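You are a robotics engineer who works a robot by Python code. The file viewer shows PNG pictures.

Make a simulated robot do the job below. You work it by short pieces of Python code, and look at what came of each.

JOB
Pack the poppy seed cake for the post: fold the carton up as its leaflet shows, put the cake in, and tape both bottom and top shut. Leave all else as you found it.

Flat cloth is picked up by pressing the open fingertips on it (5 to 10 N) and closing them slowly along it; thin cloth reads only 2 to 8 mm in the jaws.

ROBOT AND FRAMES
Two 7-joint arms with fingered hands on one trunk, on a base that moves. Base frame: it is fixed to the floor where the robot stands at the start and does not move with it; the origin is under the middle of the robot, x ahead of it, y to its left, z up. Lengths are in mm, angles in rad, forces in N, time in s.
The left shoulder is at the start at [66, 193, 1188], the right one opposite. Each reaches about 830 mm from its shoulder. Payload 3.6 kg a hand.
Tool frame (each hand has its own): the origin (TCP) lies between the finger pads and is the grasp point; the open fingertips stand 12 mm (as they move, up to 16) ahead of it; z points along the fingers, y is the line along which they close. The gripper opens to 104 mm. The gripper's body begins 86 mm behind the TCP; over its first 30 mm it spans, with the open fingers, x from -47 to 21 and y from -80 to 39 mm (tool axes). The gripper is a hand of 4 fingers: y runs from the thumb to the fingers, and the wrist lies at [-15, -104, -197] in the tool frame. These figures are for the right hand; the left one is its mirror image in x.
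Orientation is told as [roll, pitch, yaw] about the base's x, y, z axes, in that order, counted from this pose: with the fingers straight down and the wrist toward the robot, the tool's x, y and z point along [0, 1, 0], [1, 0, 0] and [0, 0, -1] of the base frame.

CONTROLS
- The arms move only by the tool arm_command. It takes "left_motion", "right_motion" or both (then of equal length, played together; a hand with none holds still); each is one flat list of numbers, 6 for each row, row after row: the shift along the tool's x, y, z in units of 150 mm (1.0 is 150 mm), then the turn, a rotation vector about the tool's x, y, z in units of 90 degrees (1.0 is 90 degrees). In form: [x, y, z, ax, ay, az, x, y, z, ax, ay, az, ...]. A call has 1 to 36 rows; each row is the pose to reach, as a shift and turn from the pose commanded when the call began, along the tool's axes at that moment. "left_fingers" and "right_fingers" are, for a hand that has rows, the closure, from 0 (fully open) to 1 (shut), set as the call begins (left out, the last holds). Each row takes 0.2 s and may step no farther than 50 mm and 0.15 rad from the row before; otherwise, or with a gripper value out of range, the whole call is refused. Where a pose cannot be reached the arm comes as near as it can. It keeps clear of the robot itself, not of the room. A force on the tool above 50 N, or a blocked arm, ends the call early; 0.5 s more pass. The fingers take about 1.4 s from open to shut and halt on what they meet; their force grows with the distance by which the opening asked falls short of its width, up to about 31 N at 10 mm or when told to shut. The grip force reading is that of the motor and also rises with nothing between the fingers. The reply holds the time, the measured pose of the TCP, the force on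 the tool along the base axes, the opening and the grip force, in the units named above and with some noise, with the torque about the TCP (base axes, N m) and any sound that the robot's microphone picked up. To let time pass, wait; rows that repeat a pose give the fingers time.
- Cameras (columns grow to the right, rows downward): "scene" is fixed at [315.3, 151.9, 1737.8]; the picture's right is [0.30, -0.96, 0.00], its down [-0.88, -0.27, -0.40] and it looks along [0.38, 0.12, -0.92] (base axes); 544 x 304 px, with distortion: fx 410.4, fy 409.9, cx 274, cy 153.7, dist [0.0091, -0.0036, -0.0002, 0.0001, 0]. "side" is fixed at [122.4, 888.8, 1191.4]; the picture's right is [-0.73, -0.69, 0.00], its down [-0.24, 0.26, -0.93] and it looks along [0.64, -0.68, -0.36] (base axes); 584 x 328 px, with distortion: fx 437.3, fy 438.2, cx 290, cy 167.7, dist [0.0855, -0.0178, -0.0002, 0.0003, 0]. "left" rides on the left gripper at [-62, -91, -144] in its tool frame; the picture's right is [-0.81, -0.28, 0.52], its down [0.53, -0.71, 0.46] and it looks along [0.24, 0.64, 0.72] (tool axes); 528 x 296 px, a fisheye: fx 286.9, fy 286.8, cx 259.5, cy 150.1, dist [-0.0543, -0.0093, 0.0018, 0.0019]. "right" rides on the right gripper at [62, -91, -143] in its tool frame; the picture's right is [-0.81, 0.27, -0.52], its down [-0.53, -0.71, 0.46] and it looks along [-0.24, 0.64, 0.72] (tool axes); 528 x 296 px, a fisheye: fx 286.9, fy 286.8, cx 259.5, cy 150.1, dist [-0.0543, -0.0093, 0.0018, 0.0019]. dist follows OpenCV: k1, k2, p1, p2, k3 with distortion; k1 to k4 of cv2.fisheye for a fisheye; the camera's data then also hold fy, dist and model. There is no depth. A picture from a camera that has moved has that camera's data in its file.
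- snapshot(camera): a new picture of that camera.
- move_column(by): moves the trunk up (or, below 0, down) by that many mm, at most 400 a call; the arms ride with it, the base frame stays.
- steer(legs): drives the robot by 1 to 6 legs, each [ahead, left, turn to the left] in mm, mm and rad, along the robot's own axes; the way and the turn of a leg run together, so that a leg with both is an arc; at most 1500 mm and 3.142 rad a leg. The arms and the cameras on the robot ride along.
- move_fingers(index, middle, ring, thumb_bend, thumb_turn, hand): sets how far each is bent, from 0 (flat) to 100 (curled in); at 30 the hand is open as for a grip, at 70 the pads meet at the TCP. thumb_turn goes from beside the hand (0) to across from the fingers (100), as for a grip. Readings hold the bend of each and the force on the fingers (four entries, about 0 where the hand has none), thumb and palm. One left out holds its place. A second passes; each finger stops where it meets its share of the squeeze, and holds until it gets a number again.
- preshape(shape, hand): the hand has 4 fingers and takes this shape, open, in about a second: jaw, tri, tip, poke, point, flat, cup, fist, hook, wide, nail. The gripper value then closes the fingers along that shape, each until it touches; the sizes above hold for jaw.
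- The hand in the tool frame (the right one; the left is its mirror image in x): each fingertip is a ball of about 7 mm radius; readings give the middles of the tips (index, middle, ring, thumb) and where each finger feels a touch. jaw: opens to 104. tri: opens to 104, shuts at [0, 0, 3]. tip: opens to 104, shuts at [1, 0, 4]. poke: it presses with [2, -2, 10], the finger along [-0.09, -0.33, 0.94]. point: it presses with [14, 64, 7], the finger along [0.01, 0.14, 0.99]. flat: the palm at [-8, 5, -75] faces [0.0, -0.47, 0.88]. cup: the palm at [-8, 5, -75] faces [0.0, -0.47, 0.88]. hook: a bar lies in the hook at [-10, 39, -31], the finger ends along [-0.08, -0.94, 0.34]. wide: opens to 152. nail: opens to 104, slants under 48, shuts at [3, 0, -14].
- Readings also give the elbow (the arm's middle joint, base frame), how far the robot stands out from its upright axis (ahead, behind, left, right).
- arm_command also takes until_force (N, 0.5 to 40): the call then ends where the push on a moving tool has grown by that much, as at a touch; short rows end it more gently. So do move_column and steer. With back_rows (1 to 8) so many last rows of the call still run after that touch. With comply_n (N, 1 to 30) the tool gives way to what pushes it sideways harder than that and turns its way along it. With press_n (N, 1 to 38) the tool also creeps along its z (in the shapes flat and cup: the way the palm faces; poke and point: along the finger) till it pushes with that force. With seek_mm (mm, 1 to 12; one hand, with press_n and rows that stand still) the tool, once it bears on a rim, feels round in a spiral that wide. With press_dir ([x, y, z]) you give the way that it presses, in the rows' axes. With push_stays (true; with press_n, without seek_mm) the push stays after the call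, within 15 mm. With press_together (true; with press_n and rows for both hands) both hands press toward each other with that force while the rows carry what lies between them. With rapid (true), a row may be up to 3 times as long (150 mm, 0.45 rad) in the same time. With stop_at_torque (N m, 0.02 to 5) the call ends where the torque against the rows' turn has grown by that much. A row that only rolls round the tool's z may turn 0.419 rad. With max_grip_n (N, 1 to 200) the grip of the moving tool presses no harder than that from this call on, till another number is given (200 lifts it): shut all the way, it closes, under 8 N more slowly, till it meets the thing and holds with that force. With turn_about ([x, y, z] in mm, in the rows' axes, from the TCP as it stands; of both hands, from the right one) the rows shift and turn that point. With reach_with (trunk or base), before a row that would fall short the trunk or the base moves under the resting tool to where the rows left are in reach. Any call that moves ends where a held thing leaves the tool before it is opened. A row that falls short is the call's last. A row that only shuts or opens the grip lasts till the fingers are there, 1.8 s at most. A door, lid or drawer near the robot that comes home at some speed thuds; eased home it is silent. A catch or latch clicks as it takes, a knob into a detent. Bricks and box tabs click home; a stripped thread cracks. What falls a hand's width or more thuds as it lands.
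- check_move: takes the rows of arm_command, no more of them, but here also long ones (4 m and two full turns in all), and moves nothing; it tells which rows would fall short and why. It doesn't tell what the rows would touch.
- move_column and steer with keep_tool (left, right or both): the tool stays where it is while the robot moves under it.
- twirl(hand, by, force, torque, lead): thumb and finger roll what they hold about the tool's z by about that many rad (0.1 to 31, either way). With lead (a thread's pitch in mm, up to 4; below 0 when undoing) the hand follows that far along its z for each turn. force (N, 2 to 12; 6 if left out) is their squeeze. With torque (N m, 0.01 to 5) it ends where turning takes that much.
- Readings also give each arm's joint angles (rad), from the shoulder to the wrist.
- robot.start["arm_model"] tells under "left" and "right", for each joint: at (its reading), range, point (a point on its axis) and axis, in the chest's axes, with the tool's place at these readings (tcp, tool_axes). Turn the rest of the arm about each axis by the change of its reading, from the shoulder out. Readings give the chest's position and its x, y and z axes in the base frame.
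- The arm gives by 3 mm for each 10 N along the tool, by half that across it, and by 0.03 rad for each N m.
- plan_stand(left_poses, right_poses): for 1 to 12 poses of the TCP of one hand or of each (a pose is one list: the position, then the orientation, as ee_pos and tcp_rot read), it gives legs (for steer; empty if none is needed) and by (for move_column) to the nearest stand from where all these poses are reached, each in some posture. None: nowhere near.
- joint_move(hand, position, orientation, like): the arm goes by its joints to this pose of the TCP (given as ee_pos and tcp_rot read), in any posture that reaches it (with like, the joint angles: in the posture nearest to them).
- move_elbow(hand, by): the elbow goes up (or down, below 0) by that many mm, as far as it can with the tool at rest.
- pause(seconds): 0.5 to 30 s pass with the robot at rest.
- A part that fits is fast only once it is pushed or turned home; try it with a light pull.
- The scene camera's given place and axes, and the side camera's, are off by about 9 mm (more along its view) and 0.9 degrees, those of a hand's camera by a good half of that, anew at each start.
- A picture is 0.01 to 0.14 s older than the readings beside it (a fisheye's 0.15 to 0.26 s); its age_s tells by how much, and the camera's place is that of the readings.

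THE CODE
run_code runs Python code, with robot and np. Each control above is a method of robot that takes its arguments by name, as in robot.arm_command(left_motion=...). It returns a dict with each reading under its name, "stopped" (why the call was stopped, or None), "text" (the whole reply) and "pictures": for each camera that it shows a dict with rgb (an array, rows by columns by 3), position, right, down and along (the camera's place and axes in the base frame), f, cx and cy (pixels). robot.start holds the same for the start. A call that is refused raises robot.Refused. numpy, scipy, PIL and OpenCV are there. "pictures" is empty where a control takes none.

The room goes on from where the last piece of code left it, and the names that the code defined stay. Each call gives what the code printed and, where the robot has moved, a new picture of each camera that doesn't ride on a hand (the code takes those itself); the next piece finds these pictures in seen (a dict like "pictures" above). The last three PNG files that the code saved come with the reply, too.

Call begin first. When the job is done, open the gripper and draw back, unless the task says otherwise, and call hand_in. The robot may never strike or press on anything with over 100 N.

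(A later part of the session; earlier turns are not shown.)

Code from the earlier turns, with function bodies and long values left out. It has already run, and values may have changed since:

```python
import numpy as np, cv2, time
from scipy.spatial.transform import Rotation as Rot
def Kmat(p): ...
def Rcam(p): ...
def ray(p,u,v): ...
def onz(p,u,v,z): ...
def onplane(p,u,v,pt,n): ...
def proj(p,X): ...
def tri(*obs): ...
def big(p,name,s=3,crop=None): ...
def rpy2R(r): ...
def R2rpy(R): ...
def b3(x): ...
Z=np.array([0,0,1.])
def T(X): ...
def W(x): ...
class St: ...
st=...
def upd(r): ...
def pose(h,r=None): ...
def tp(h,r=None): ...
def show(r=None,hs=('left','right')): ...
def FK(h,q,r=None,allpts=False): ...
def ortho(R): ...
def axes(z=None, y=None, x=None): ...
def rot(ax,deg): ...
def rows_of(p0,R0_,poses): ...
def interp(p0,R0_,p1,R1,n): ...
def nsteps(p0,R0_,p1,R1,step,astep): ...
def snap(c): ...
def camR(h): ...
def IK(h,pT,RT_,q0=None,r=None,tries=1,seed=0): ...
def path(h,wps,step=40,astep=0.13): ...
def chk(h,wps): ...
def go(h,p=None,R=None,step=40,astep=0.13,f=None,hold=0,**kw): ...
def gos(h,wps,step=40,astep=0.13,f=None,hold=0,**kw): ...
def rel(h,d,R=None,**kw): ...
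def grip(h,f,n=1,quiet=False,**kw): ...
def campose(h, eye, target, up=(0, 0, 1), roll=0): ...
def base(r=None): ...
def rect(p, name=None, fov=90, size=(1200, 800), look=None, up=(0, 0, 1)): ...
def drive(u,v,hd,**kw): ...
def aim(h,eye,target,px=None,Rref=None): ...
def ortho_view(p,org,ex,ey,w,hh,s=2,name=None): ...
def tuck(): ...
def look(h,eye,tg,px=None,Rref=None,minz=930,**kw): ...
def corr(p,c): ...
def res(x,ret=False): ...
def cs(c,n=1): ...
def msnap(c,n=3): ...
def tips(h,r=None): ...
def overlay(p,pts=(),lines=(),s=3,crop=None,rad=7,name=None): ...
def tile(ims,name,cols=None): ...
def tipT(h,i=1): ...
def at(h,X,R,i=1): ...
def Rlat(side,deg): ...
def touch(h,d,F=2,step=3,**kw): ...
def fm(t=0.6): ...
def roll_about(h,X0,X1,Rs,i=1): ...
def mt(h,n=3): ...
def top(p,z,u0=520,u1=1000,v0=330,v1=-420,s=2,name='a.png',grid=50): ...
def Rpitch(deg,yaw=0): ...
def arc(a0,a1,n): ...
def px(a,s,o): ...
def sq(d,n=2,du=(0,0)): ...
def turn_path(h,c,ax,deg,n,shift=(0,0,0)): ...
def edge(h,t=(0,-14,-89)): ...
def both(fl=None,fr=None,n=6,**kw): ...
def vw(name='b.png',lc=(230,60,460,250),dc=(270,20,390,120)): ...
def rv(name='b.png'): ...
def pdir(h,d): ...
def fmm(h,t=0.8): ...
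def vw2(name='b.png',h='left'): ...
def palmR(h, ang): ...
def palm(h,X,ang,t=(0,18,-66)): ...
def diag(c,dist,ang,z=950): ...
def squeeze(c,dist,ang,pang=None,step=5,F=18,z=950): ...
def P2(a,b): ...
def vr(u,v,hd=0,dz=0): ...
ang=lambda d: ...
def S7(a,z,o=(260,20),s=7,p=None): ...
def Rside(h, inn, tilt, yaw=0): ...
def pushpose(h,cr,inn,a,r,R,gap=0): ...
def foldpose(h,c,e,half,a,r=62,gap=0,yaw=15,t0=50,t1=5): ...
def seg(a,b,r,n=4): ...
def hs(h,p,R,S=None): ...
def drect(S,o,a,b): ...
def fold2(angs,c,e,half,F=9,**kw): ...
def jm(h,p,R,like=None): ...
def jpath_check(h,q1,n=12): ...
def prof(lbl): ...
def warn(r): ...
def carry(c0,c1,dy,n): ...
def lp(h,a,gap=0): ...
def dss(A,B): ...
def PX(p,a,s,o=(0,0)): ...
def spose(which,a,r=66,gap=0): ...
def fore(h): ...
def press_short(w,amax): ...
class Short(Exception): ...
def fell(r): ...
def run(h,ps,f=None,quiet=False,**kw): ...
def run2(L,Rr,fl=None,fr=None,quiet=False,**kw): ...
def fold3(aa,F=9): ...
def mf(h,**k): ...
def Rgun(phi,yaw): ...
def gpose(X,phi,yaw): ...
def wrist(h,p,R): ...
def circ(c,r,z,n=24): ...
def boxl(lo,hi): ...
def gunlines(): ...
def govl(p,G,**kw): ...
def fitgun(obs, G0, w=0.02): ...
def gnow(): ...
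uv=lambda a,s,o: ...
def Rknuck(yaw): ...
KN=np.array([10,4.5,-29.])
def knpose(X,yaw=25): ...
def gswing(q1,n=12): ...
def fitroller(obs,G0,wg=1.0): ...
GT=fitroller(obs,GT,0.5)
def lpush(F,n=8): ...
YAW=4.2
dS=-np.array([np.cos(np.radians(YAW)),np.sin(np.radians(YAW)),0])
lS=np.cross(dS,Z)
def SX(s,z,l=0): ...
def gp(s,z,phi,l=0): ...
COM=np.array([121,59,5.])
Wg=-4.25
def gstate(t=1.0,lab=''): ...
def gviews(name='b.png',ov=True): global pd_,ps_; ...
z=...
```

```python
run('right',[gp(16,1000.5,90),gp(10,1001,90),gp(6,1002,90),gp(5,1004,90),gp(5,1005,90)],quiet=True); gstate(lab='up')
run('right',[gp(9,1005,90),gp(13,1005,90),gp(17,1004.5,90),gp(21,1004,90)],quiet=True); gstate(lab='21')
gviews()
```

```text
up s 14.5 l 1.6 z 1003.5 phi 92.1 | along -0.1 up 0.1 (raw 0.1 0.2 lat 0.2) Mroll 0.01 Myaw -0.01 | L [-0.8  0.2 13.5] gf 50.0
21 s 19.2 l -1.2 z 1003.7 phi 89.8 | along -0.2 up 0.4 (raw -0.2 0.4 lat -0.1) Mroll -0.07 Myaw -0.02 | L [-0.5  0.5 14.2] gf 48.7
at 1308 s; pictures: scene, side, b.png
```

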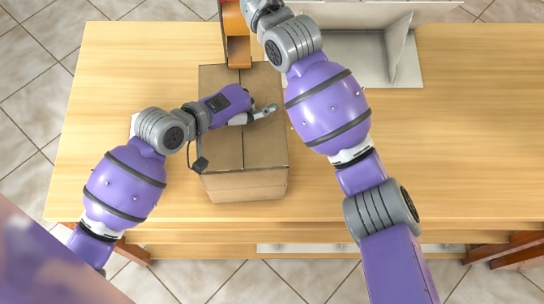

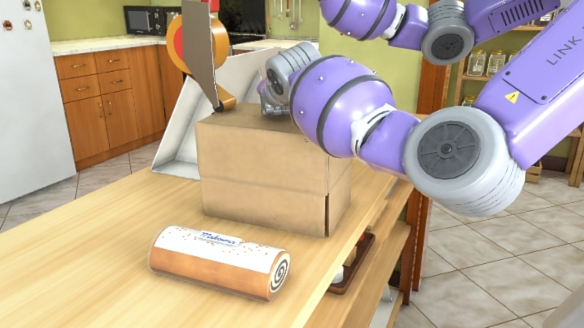

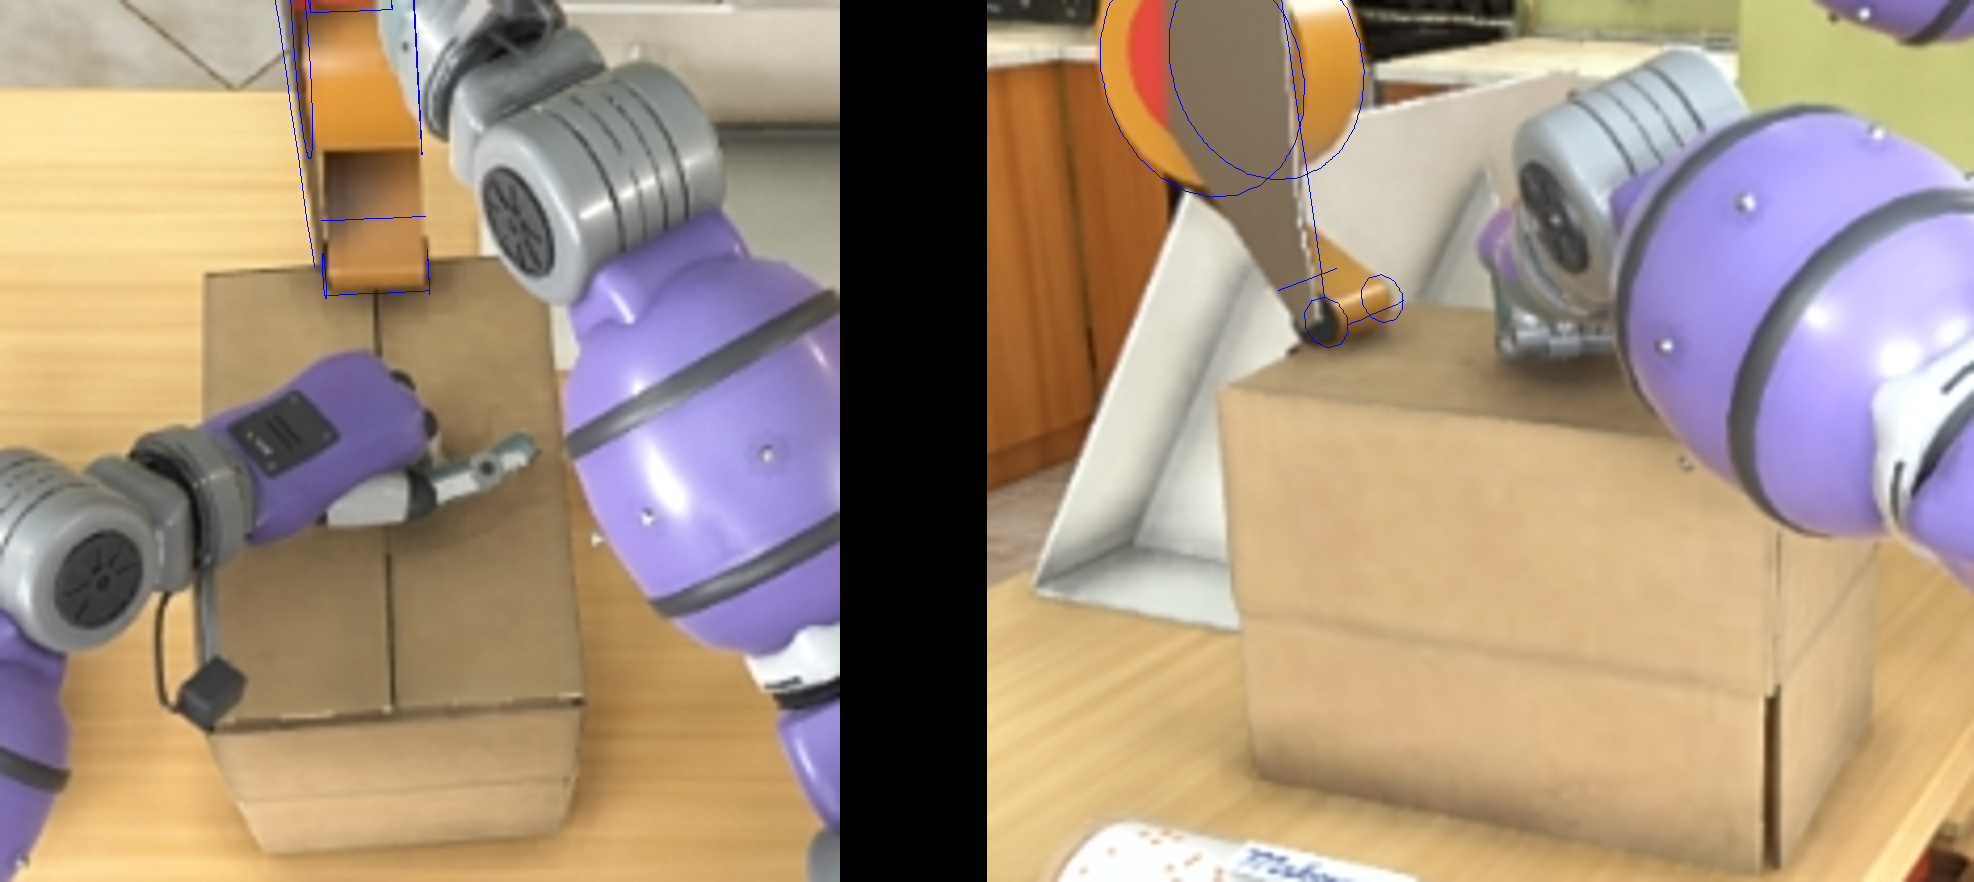

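```python
r=upd(robot.arm_command(right_motion=[0.]*6*8,press_n=6,press_dir=pdir('right',(0,0,-1)))); warn(r)
print(r['text'])
gstate(lab='pressed')
gviews()
```

```text
time: 1310.0
left_ee_pos: [697.8, 302.2, 959.8]
left_tcp_rot: [0.005, -0.425, -0.569]
left_force: [-0.4, 0.7, 12.8]
left_mean force: [-0.04, 0.28, 14.26]
left_still pressing with: 14
left_moment: [0.12, -0.07, 0.0]
left_finger_gap: 0.0
left_gripper_force: 30.5
left_shape: hook
left_bend: [100.0, 100.0, 100.0, 82.0, 13.0]
left_finger forces: [0.0, 13.9, 0.0, 0.0, 0.0, 0.0]
left_fingertips: [[-8.3, -1.2, -64.8], [9.1, -1.9, -68.2], [26.7, -4.3, -74.6], [-39.1, 52.5, -42.7]]
left_touch: [-, [9.6, 9.1, -27.3], -, -]
left_joint angles: [0.815, 0.363, -0.567, 1.564, 0.969, -0.836, -0.419]
left_elbow: [280.9, 462.7, 1040.5]
right_ee_pos: [806.2, 421.9, 1234.5]
right_tcp_rot: [1.577, 0.062, -0.005]
right_force: [0.3, 0.4, 1.8]
right_mean force: [0.32, 0.36, 1.07]
right_moment: [0.01, 0.02, 0.02]
right_finger_gap: 33.3
right_gripper_force: 49.5
right_shape: fingers
right_bend: [93.0, 93.0, 94.0, 67.0, 100.0]
right_finger forces: [10.9, 21.2, 31.2, 0.1, 0.0, 36.1]
right_fingertips: [[5.0, -13.2, -44.8], [-8.9, -12.5, -45.7], [-24.1, -19.2, -53.0], [-19.0, -3.7, -3.6]]
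right_touch: [[4.1, -10.2, -48.7], [-10.0, -13.7, -46.5], [-23.2, -15.0, -50.8], -]
right_joint angles: [1.25, 0.066, -0.604, 1.185, 0.689, -0.461, 1.531]
right_elbow: [512.8, 23.9, 1126.9]
right joints allow a turn about the tool's z of: [1.396, -1.047]
trunk travel left (down, up): [-502.0, 34.0]
robot x, y, heading: [159.3, 125.8, 0.299]
stands out: [726.0, 260.0, 363.0, 269.0]
chest position: [174.7, 129.1, 1283.8]
chest axes: [[0.9243, 0.2829, -0.2563], [-0.2927, 0.9562, 0.0], [0.245, 0.0751, 0.9666]]
pressed s 19.4 l -3.4 z 1000.8 phi 89.8 | along -0.8 up 5.9 (raw -0.3 6.0 lat 0.4) Mroll -0.14 Myaw -0.01 | L [ 0.2  0.4 14.2] gf 49.6
at 1311 s; pictures: scene, side, b.png
```

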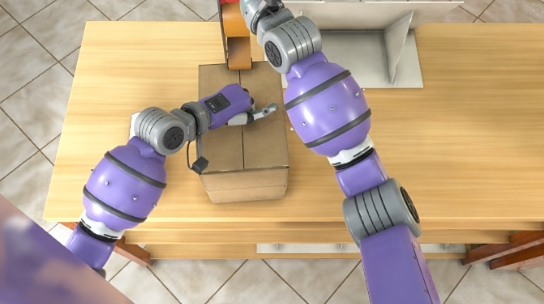

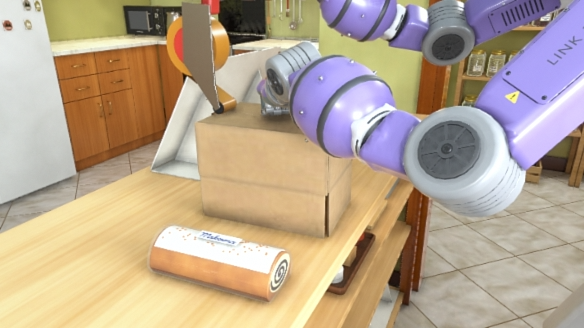

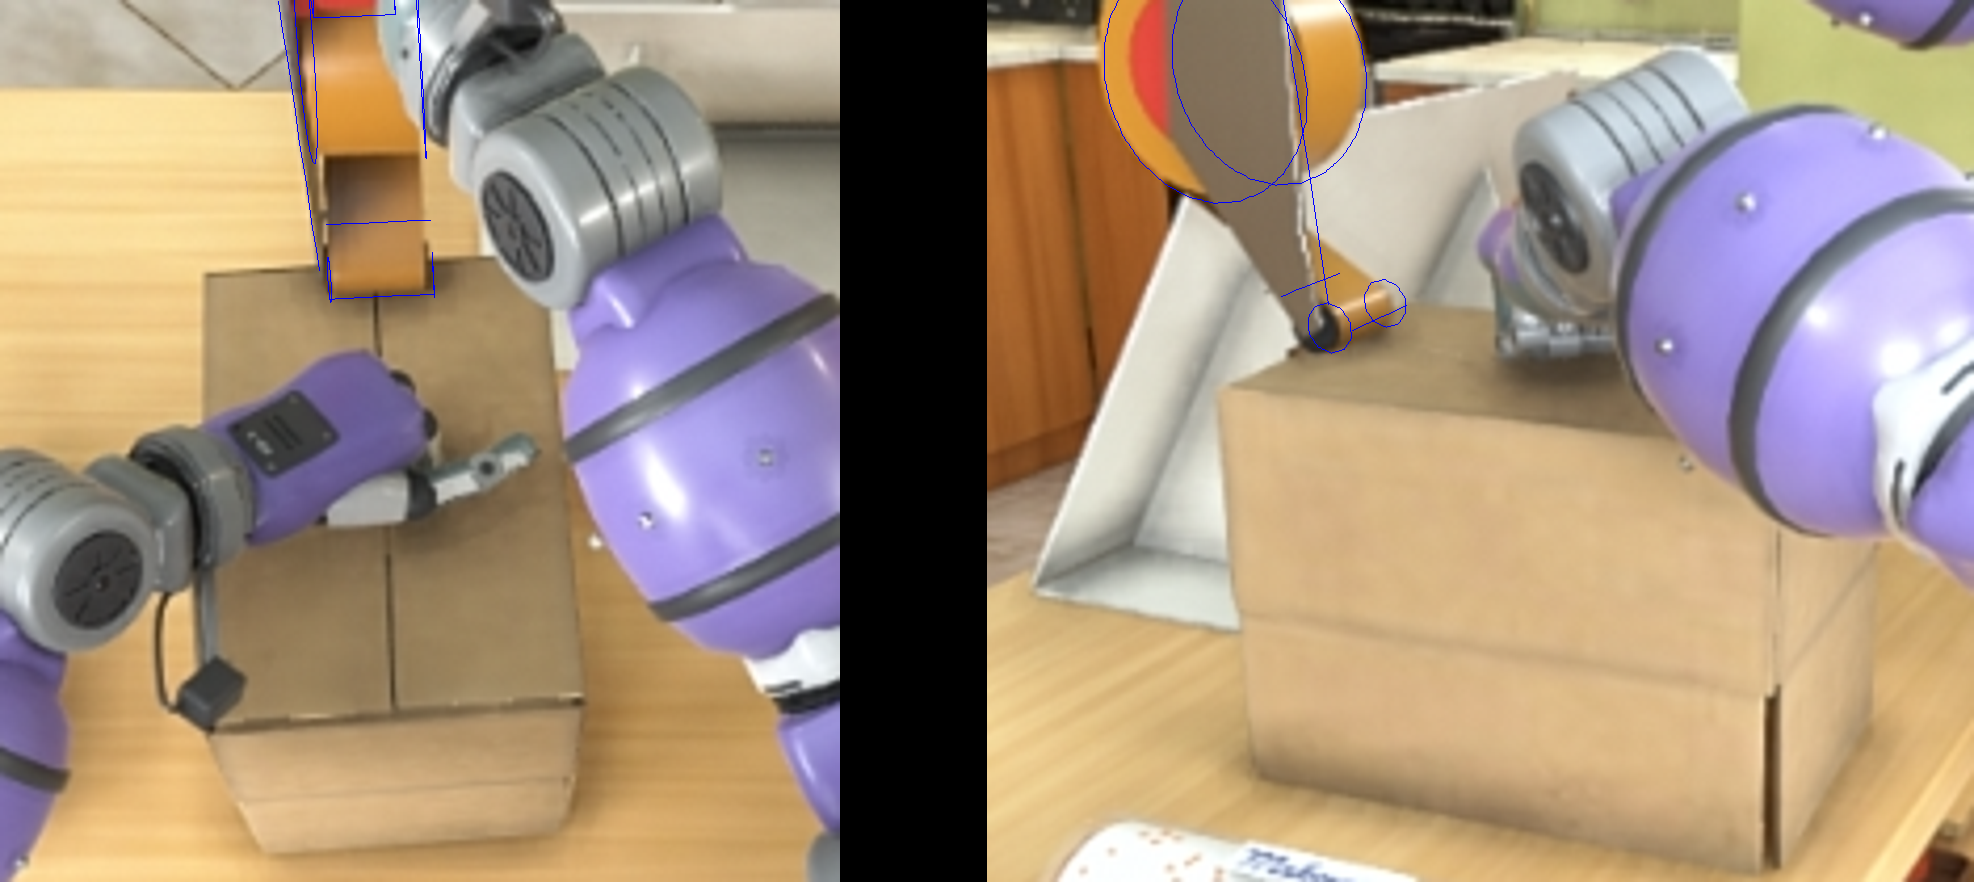

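```python
def grows(steps):
    # steps: list of (ds,dz,dphi,dl) relative to the commanded pose at call start, for the roller centre
    P,R=tp('right'); X=P+R@GT['p']; rows=[]
    for ds,dz,dphi,dl in steps:
        Q=Rgun(90+dphi,YAW)@Rgun(90,YAW).T
        P2=X+ds*dS+dz*Z+dl*lS-Q@R@GT['p']
        rows+=list(R.T@(P2-P)/150)+list(Rot.from_matrix(R.T@Q@R).as_rotvec()/(np.pi/2))
    return [float(x) for x in rows]
def groll(ds,dphi=0,dl=0,dz=0,F=7,d=(0,0,-1),step=4,pre=1,post=1,**kw):
    n=int(max(np.ceil(abs(ds)/step),np.ceil(abs(dz)/step),np.ceil(abs(dphi)/1.5),1))
    steps=[(0,0,0,0)]*pre+[(ds*k/n,dz*k/n,dphi*k/n,dl*k/n) for k in range(1,n+1)]+[(ds,dz,dphi,dl)]*post
    assert len(steps)<=36
    if F: kw.update(press_n=F,press_dir=pdir('right',d))
    r=upd(robot.arm_command(right_motion=grows(steps),**kw)); warn(r)
    if fell(r): raise Short('short')
    return r
groll(25,F=7); gstate(); gviews()
```

```text
!! heard: rip
 s 45.3 l -3.3 z 1000.1 phi 89.9 | along -1.0 up 7.4 (raw -0.6 7.4 lat -0.2) Mroll -0.08 Myaw -0.03 | L [ 0.4  0.2 13.8] gf 49.3
at 1314 s; pictures: scene, side, b.png
```

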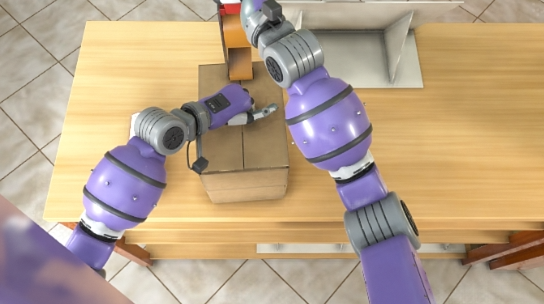

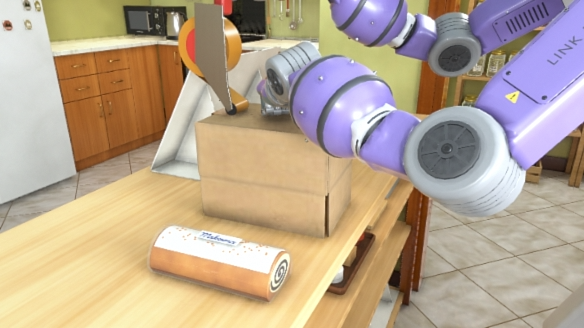

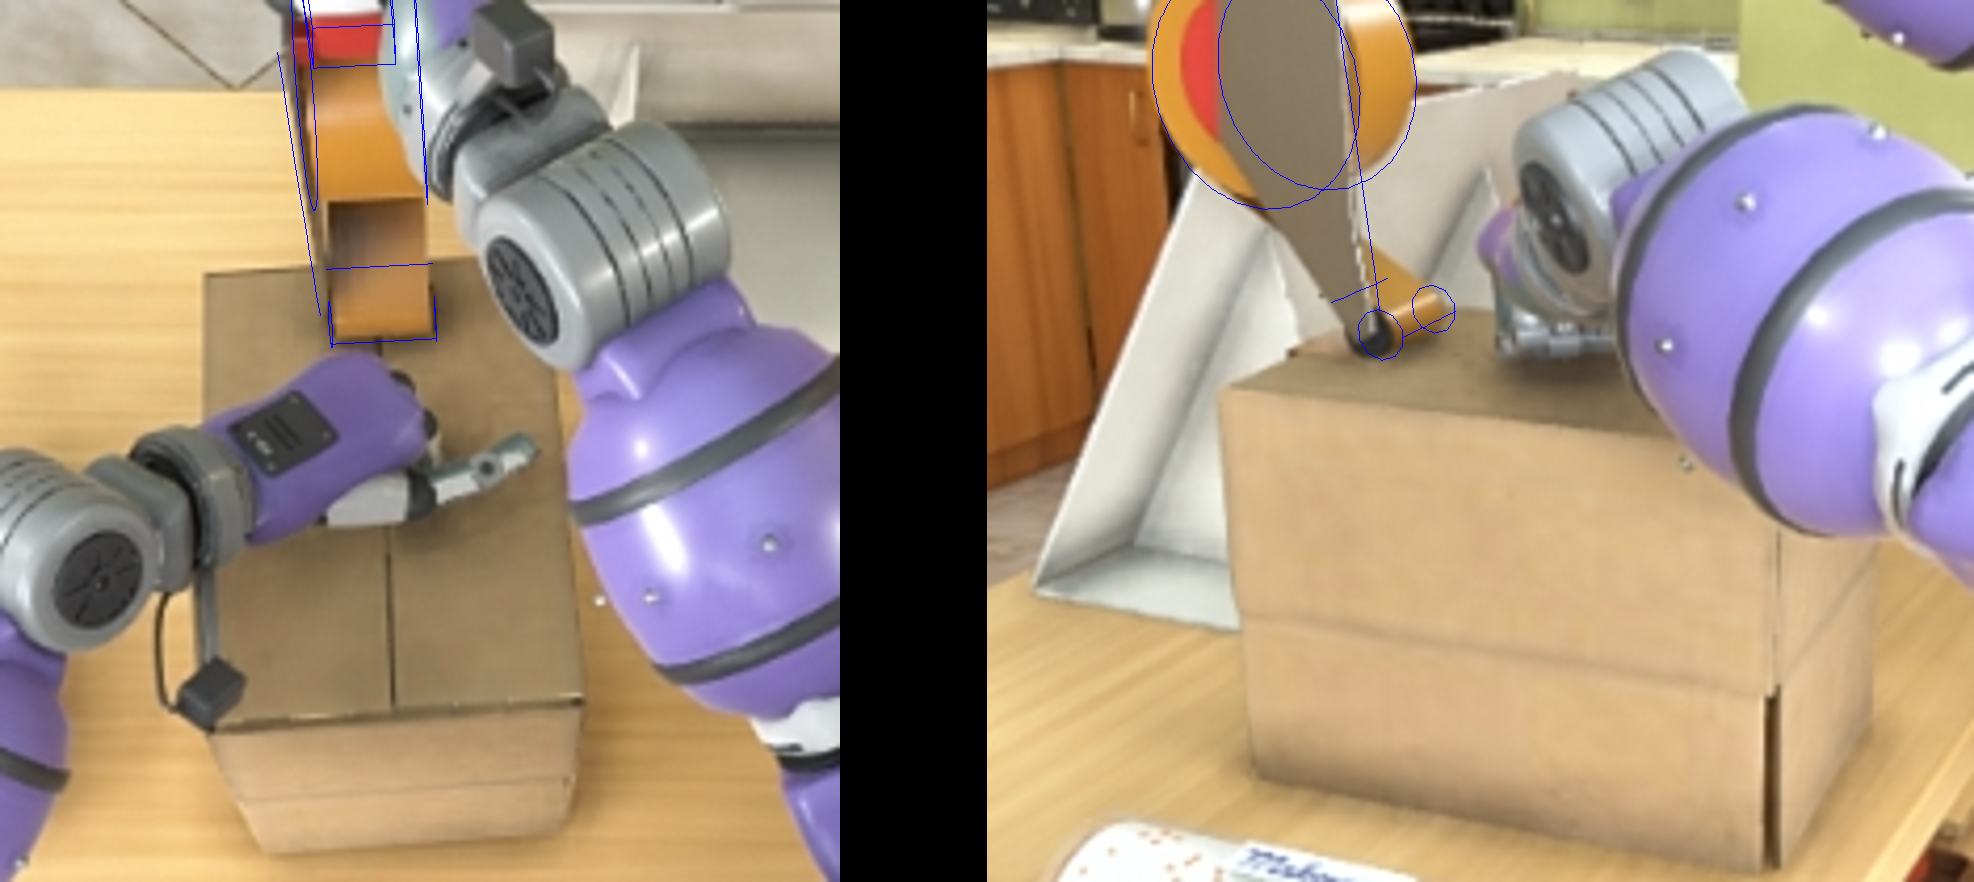

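```python
groll(0,F=9,pre=3,post=2); gstate()
P,R=tp('left')
run('left',[(P+Z*k,R) for k in (1,2,4,6,9,13,18,25)],quiet=True)
gstate(lab='left up')
P,R=tp('left'); LP0=(P.copy(),R.copy())
print(chk('left',[(P+np.array([-20,230,15]),R)]))
gviews()
```

```text
s 44.9 l -4.7 z 1001.6 phi 89.8 | along -1.2 up 9.0 (raw -0.9 9.1 lat 0.1) Mroll -0.10 Myaw -0.02 | L [ 0.4  0.4 13.7] gf 49.5
left up s 44.4 l -4.8 z 1000.0 phi 89.8 | along -1.2 up 9.5 (raw -0.7 9.6 lat 0.0) Mroll -0.08 Myaw -0.04 | L [-0.2  0.2  0. ] gf 48.8
['every row is in reach']
at 1320 s; pictures: scene, side, b.png
```

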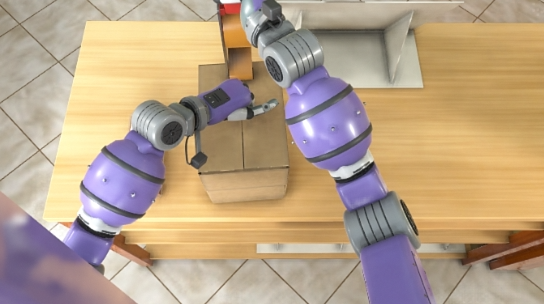

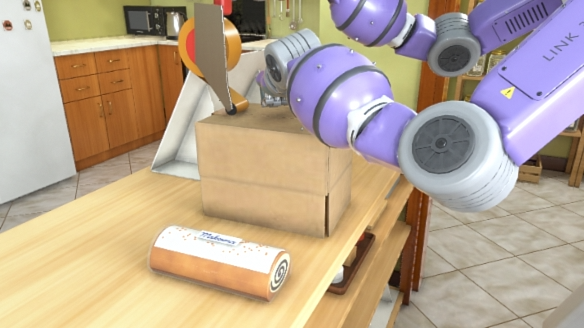

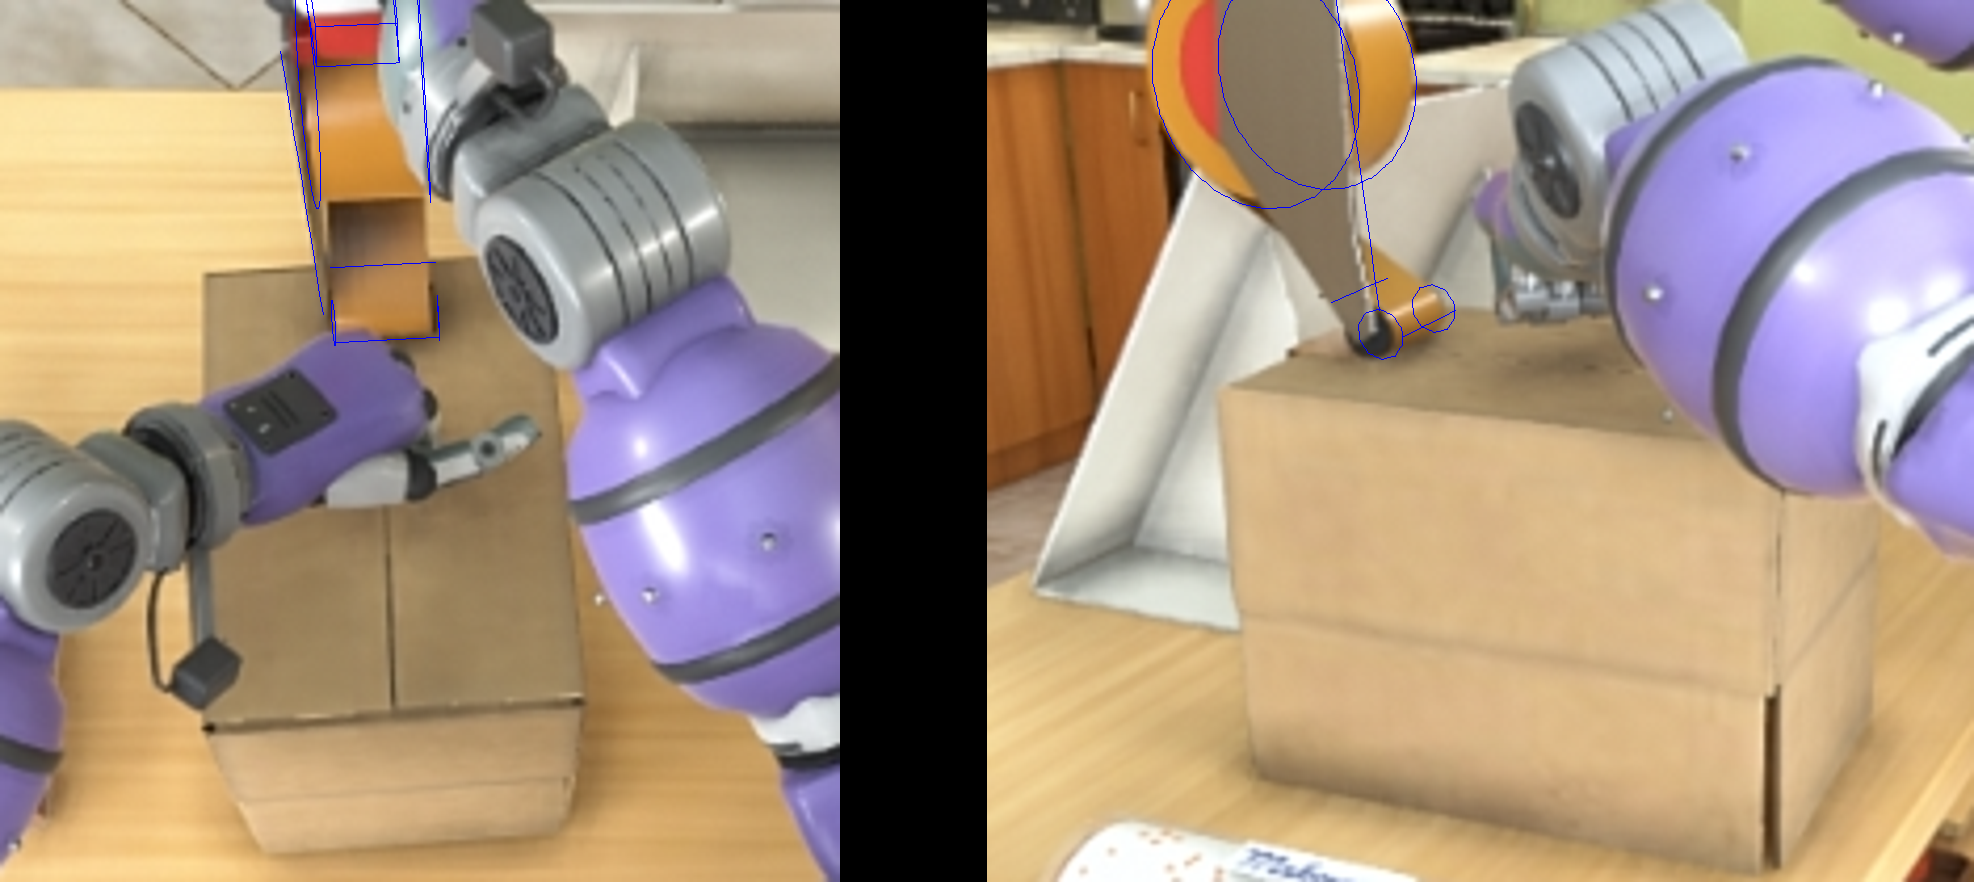

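```python
P,R=LP0
gos('left',[(P+np.array([-20,230,15]),R)],step=25)
groll(60,dphi=-15,dl=1.5,F=8); gstate(); gviews()
```

```text
left T [738.  310.9 989.1] x [ 0.76  0.65 -0.  ] y [ 0.59 -0.7   0.41] z [ 0.26 -0.31 -0.91] F [ 0.2 -0.7 -0.2] M [ 0.02 -0.01  0.02] gap 0.0 gf 30.7 ff [0.0, 0.1, 0.1, 0.1, 0.1, 0.0] q [ 0.7   0.77 -0.25  1.52  1.58 -1.01 -0.87]
  > right_touch: [[5.4, -10.8, -48.8], [-10.1, -13.9, -46.3], [-22.8, -14.8, -51.5], -]
  !! heard: rip, rip, rip
 s 100.4 l -5.0 z 996.1 phi 74.1 | along -1.1 up 10.5 (raw -0.4 10.4 lat 0.0) Mroll -0.07 Myaw -0.05 | L [ 0.   0.  -0.1] gf 52.9
at 1327 s; pictures: scene, side, b.png
```

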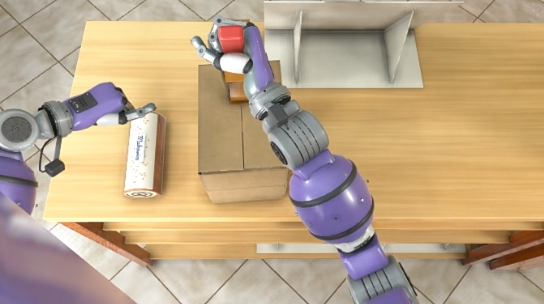

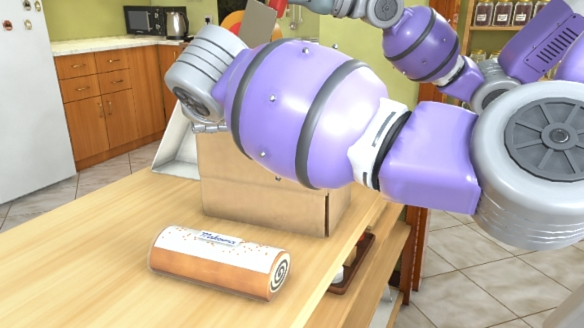

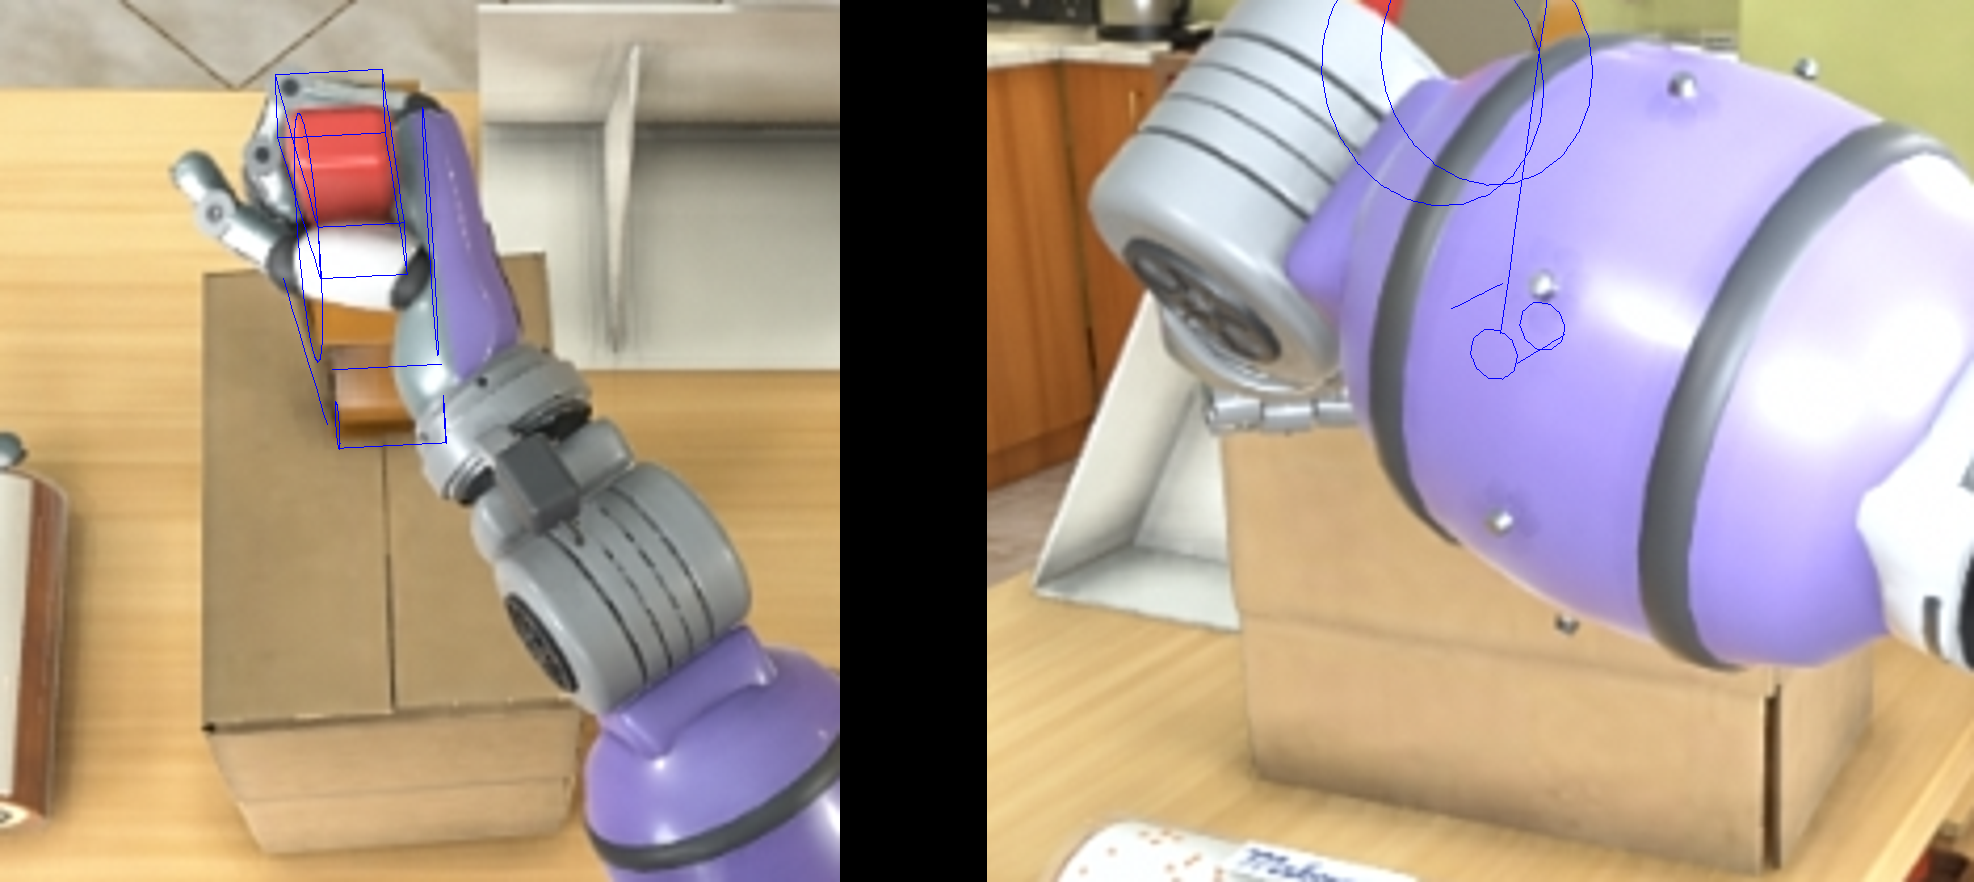

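```python
pl=cs('left',2); govl(pl,gnow(),s=3,name='a.png'); None
```

```text
at 1327 s; pictures: a.png
```

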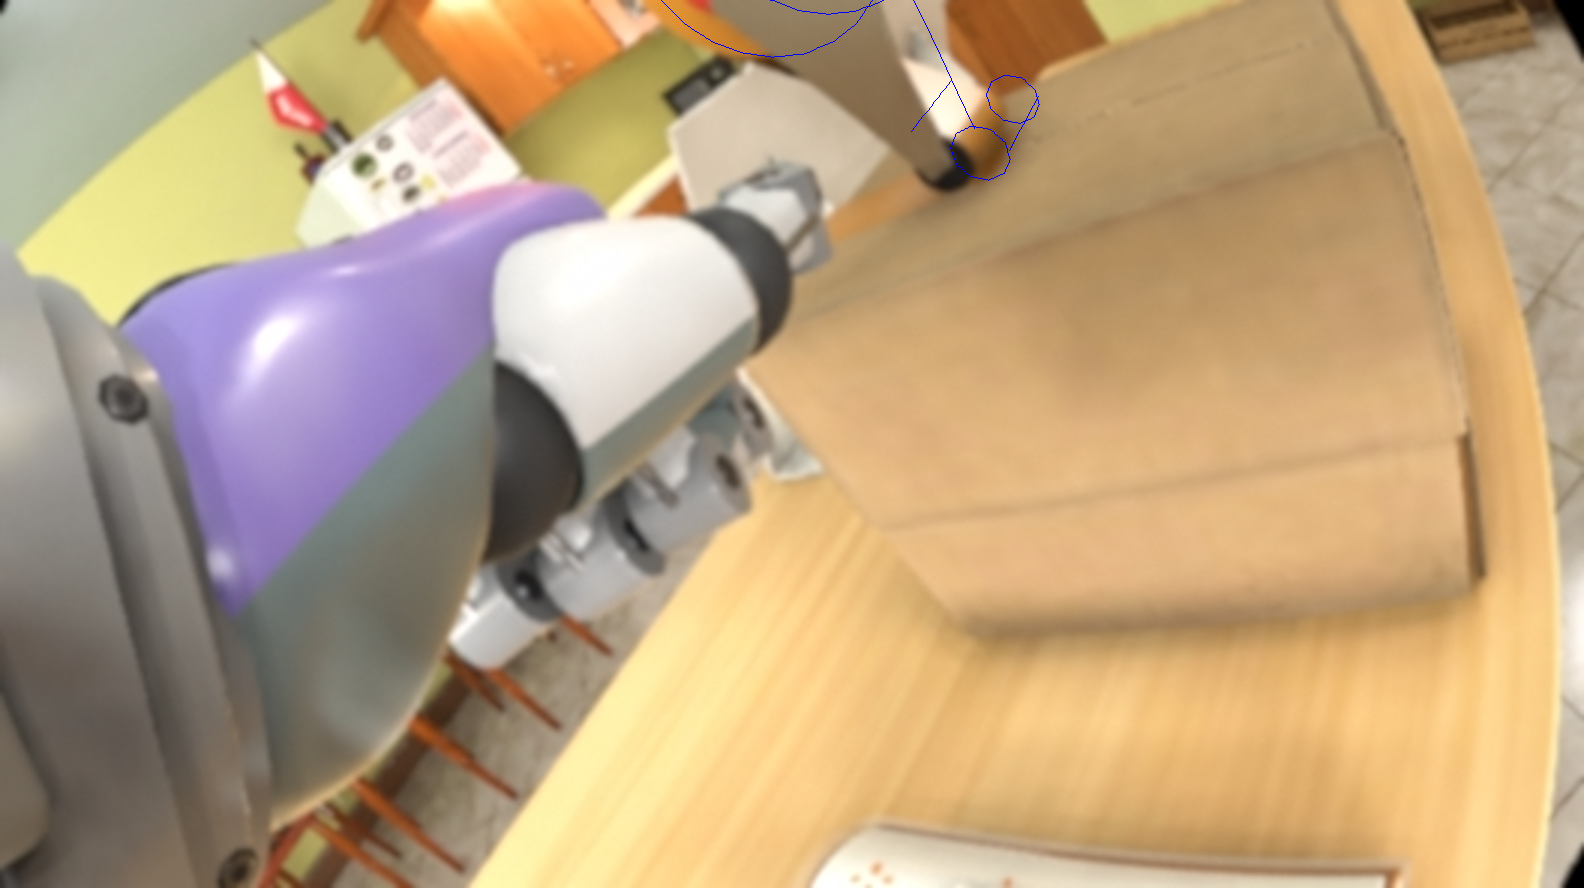

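```python
groll(70,dphi=-12,dl=1,F=6); gstate()
ps_=cs('scene',2); pl=cs('left',2); G=gnow()
tile([govl(ps_,G,s=4.2,crop=(150,20,350,230)),govl(pl,G,s=3.6,crop=(220,0,528,245))],'b.png')
```

```text
!! heard: rip, rip
 s 171.3 l -1.6 z 995.6 phi 62.5 | along -0.6 up 6.9 (raw 0.1 6.7 lat -0.0) Mroll 0.04 Myaw -0.02 | L [0.  0.2 0. ] gf 51.3
at 1333 s; pictures: scene, side
```

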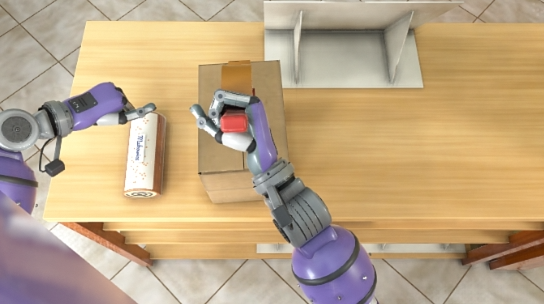

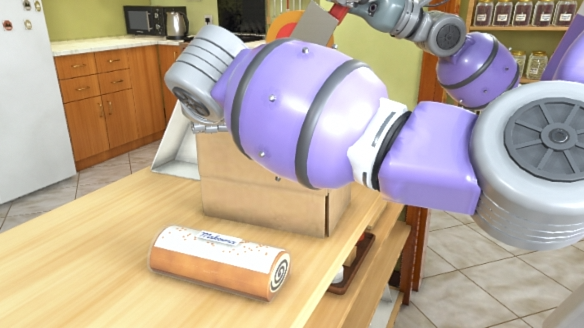

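```python
def lviews(name='b.png',ov=True,lc=(220,0,528,245)):
    global ps_,pl
    ps_=cs('scene',2); pl=cs('left',2); G=gnow(); o=(lambda p,**k:govl(p,G,**k)) if ov else overlay
    tile([o(ps_,s=4,crop=(150,40,350,250)),o(pl,s=3.1,crop=lc)],name)
lviews()
```

```text
at 1333 s; pictures: b.png
```

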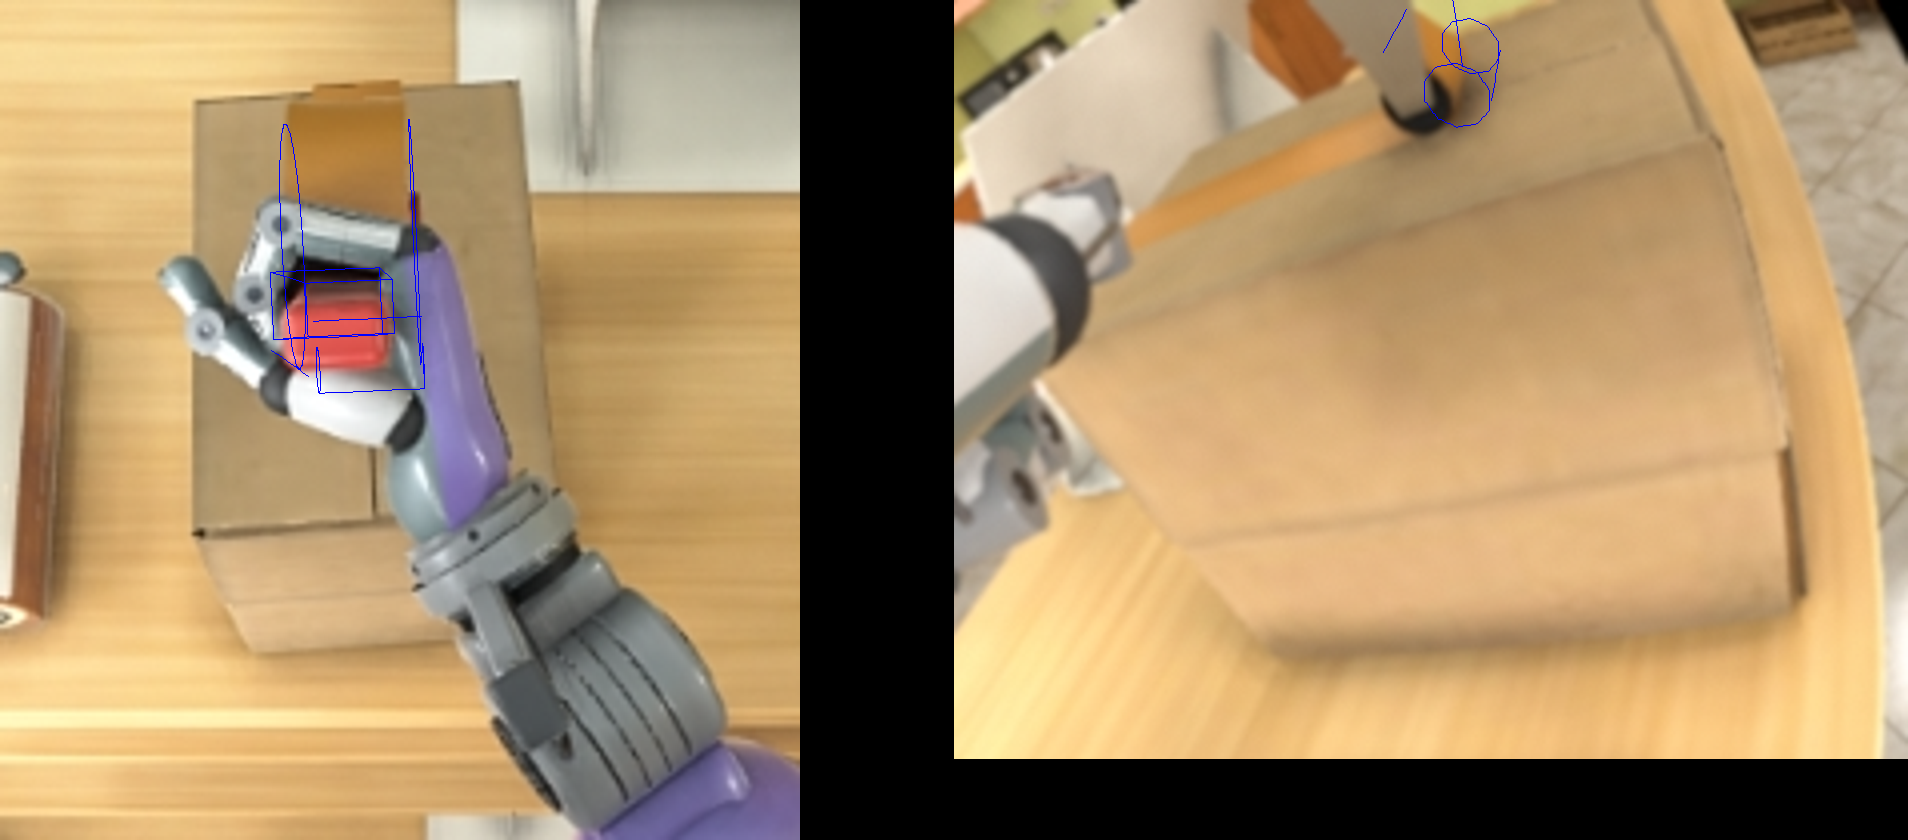

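```python
print(chk('right',[gp(225,995,55),gp(265,995,45),gp(265,914,45),gp(262,914,75)]))
groll(52,dphi=-8,F=6); gstate()
Xk=SX(65,989.5)
for yw in (30,40,50):
    print(yw,chk('left',[knpose(Xk+Z*30+lS*150,yw),knpose(Xk+Z*30,yw),knpose(Xk,yw)]))
lviews()
```

```text
['every row is in reach']
  !! heard: rip, rip
 s 222.9 l 1.0 z 992.9 phi 54.5 | along -0.5 up 4.8 (raw -0.4 4.8 lat -0.6) Mroll 0.07 Myaw -0.01 | L [0.  0.2 0. ] gf 52.3
30 ['every row is in reach']
40 ['every row is in reach']
50 ['every row is in reach']
at 1337 s; pictures: scene, side, b.png
```

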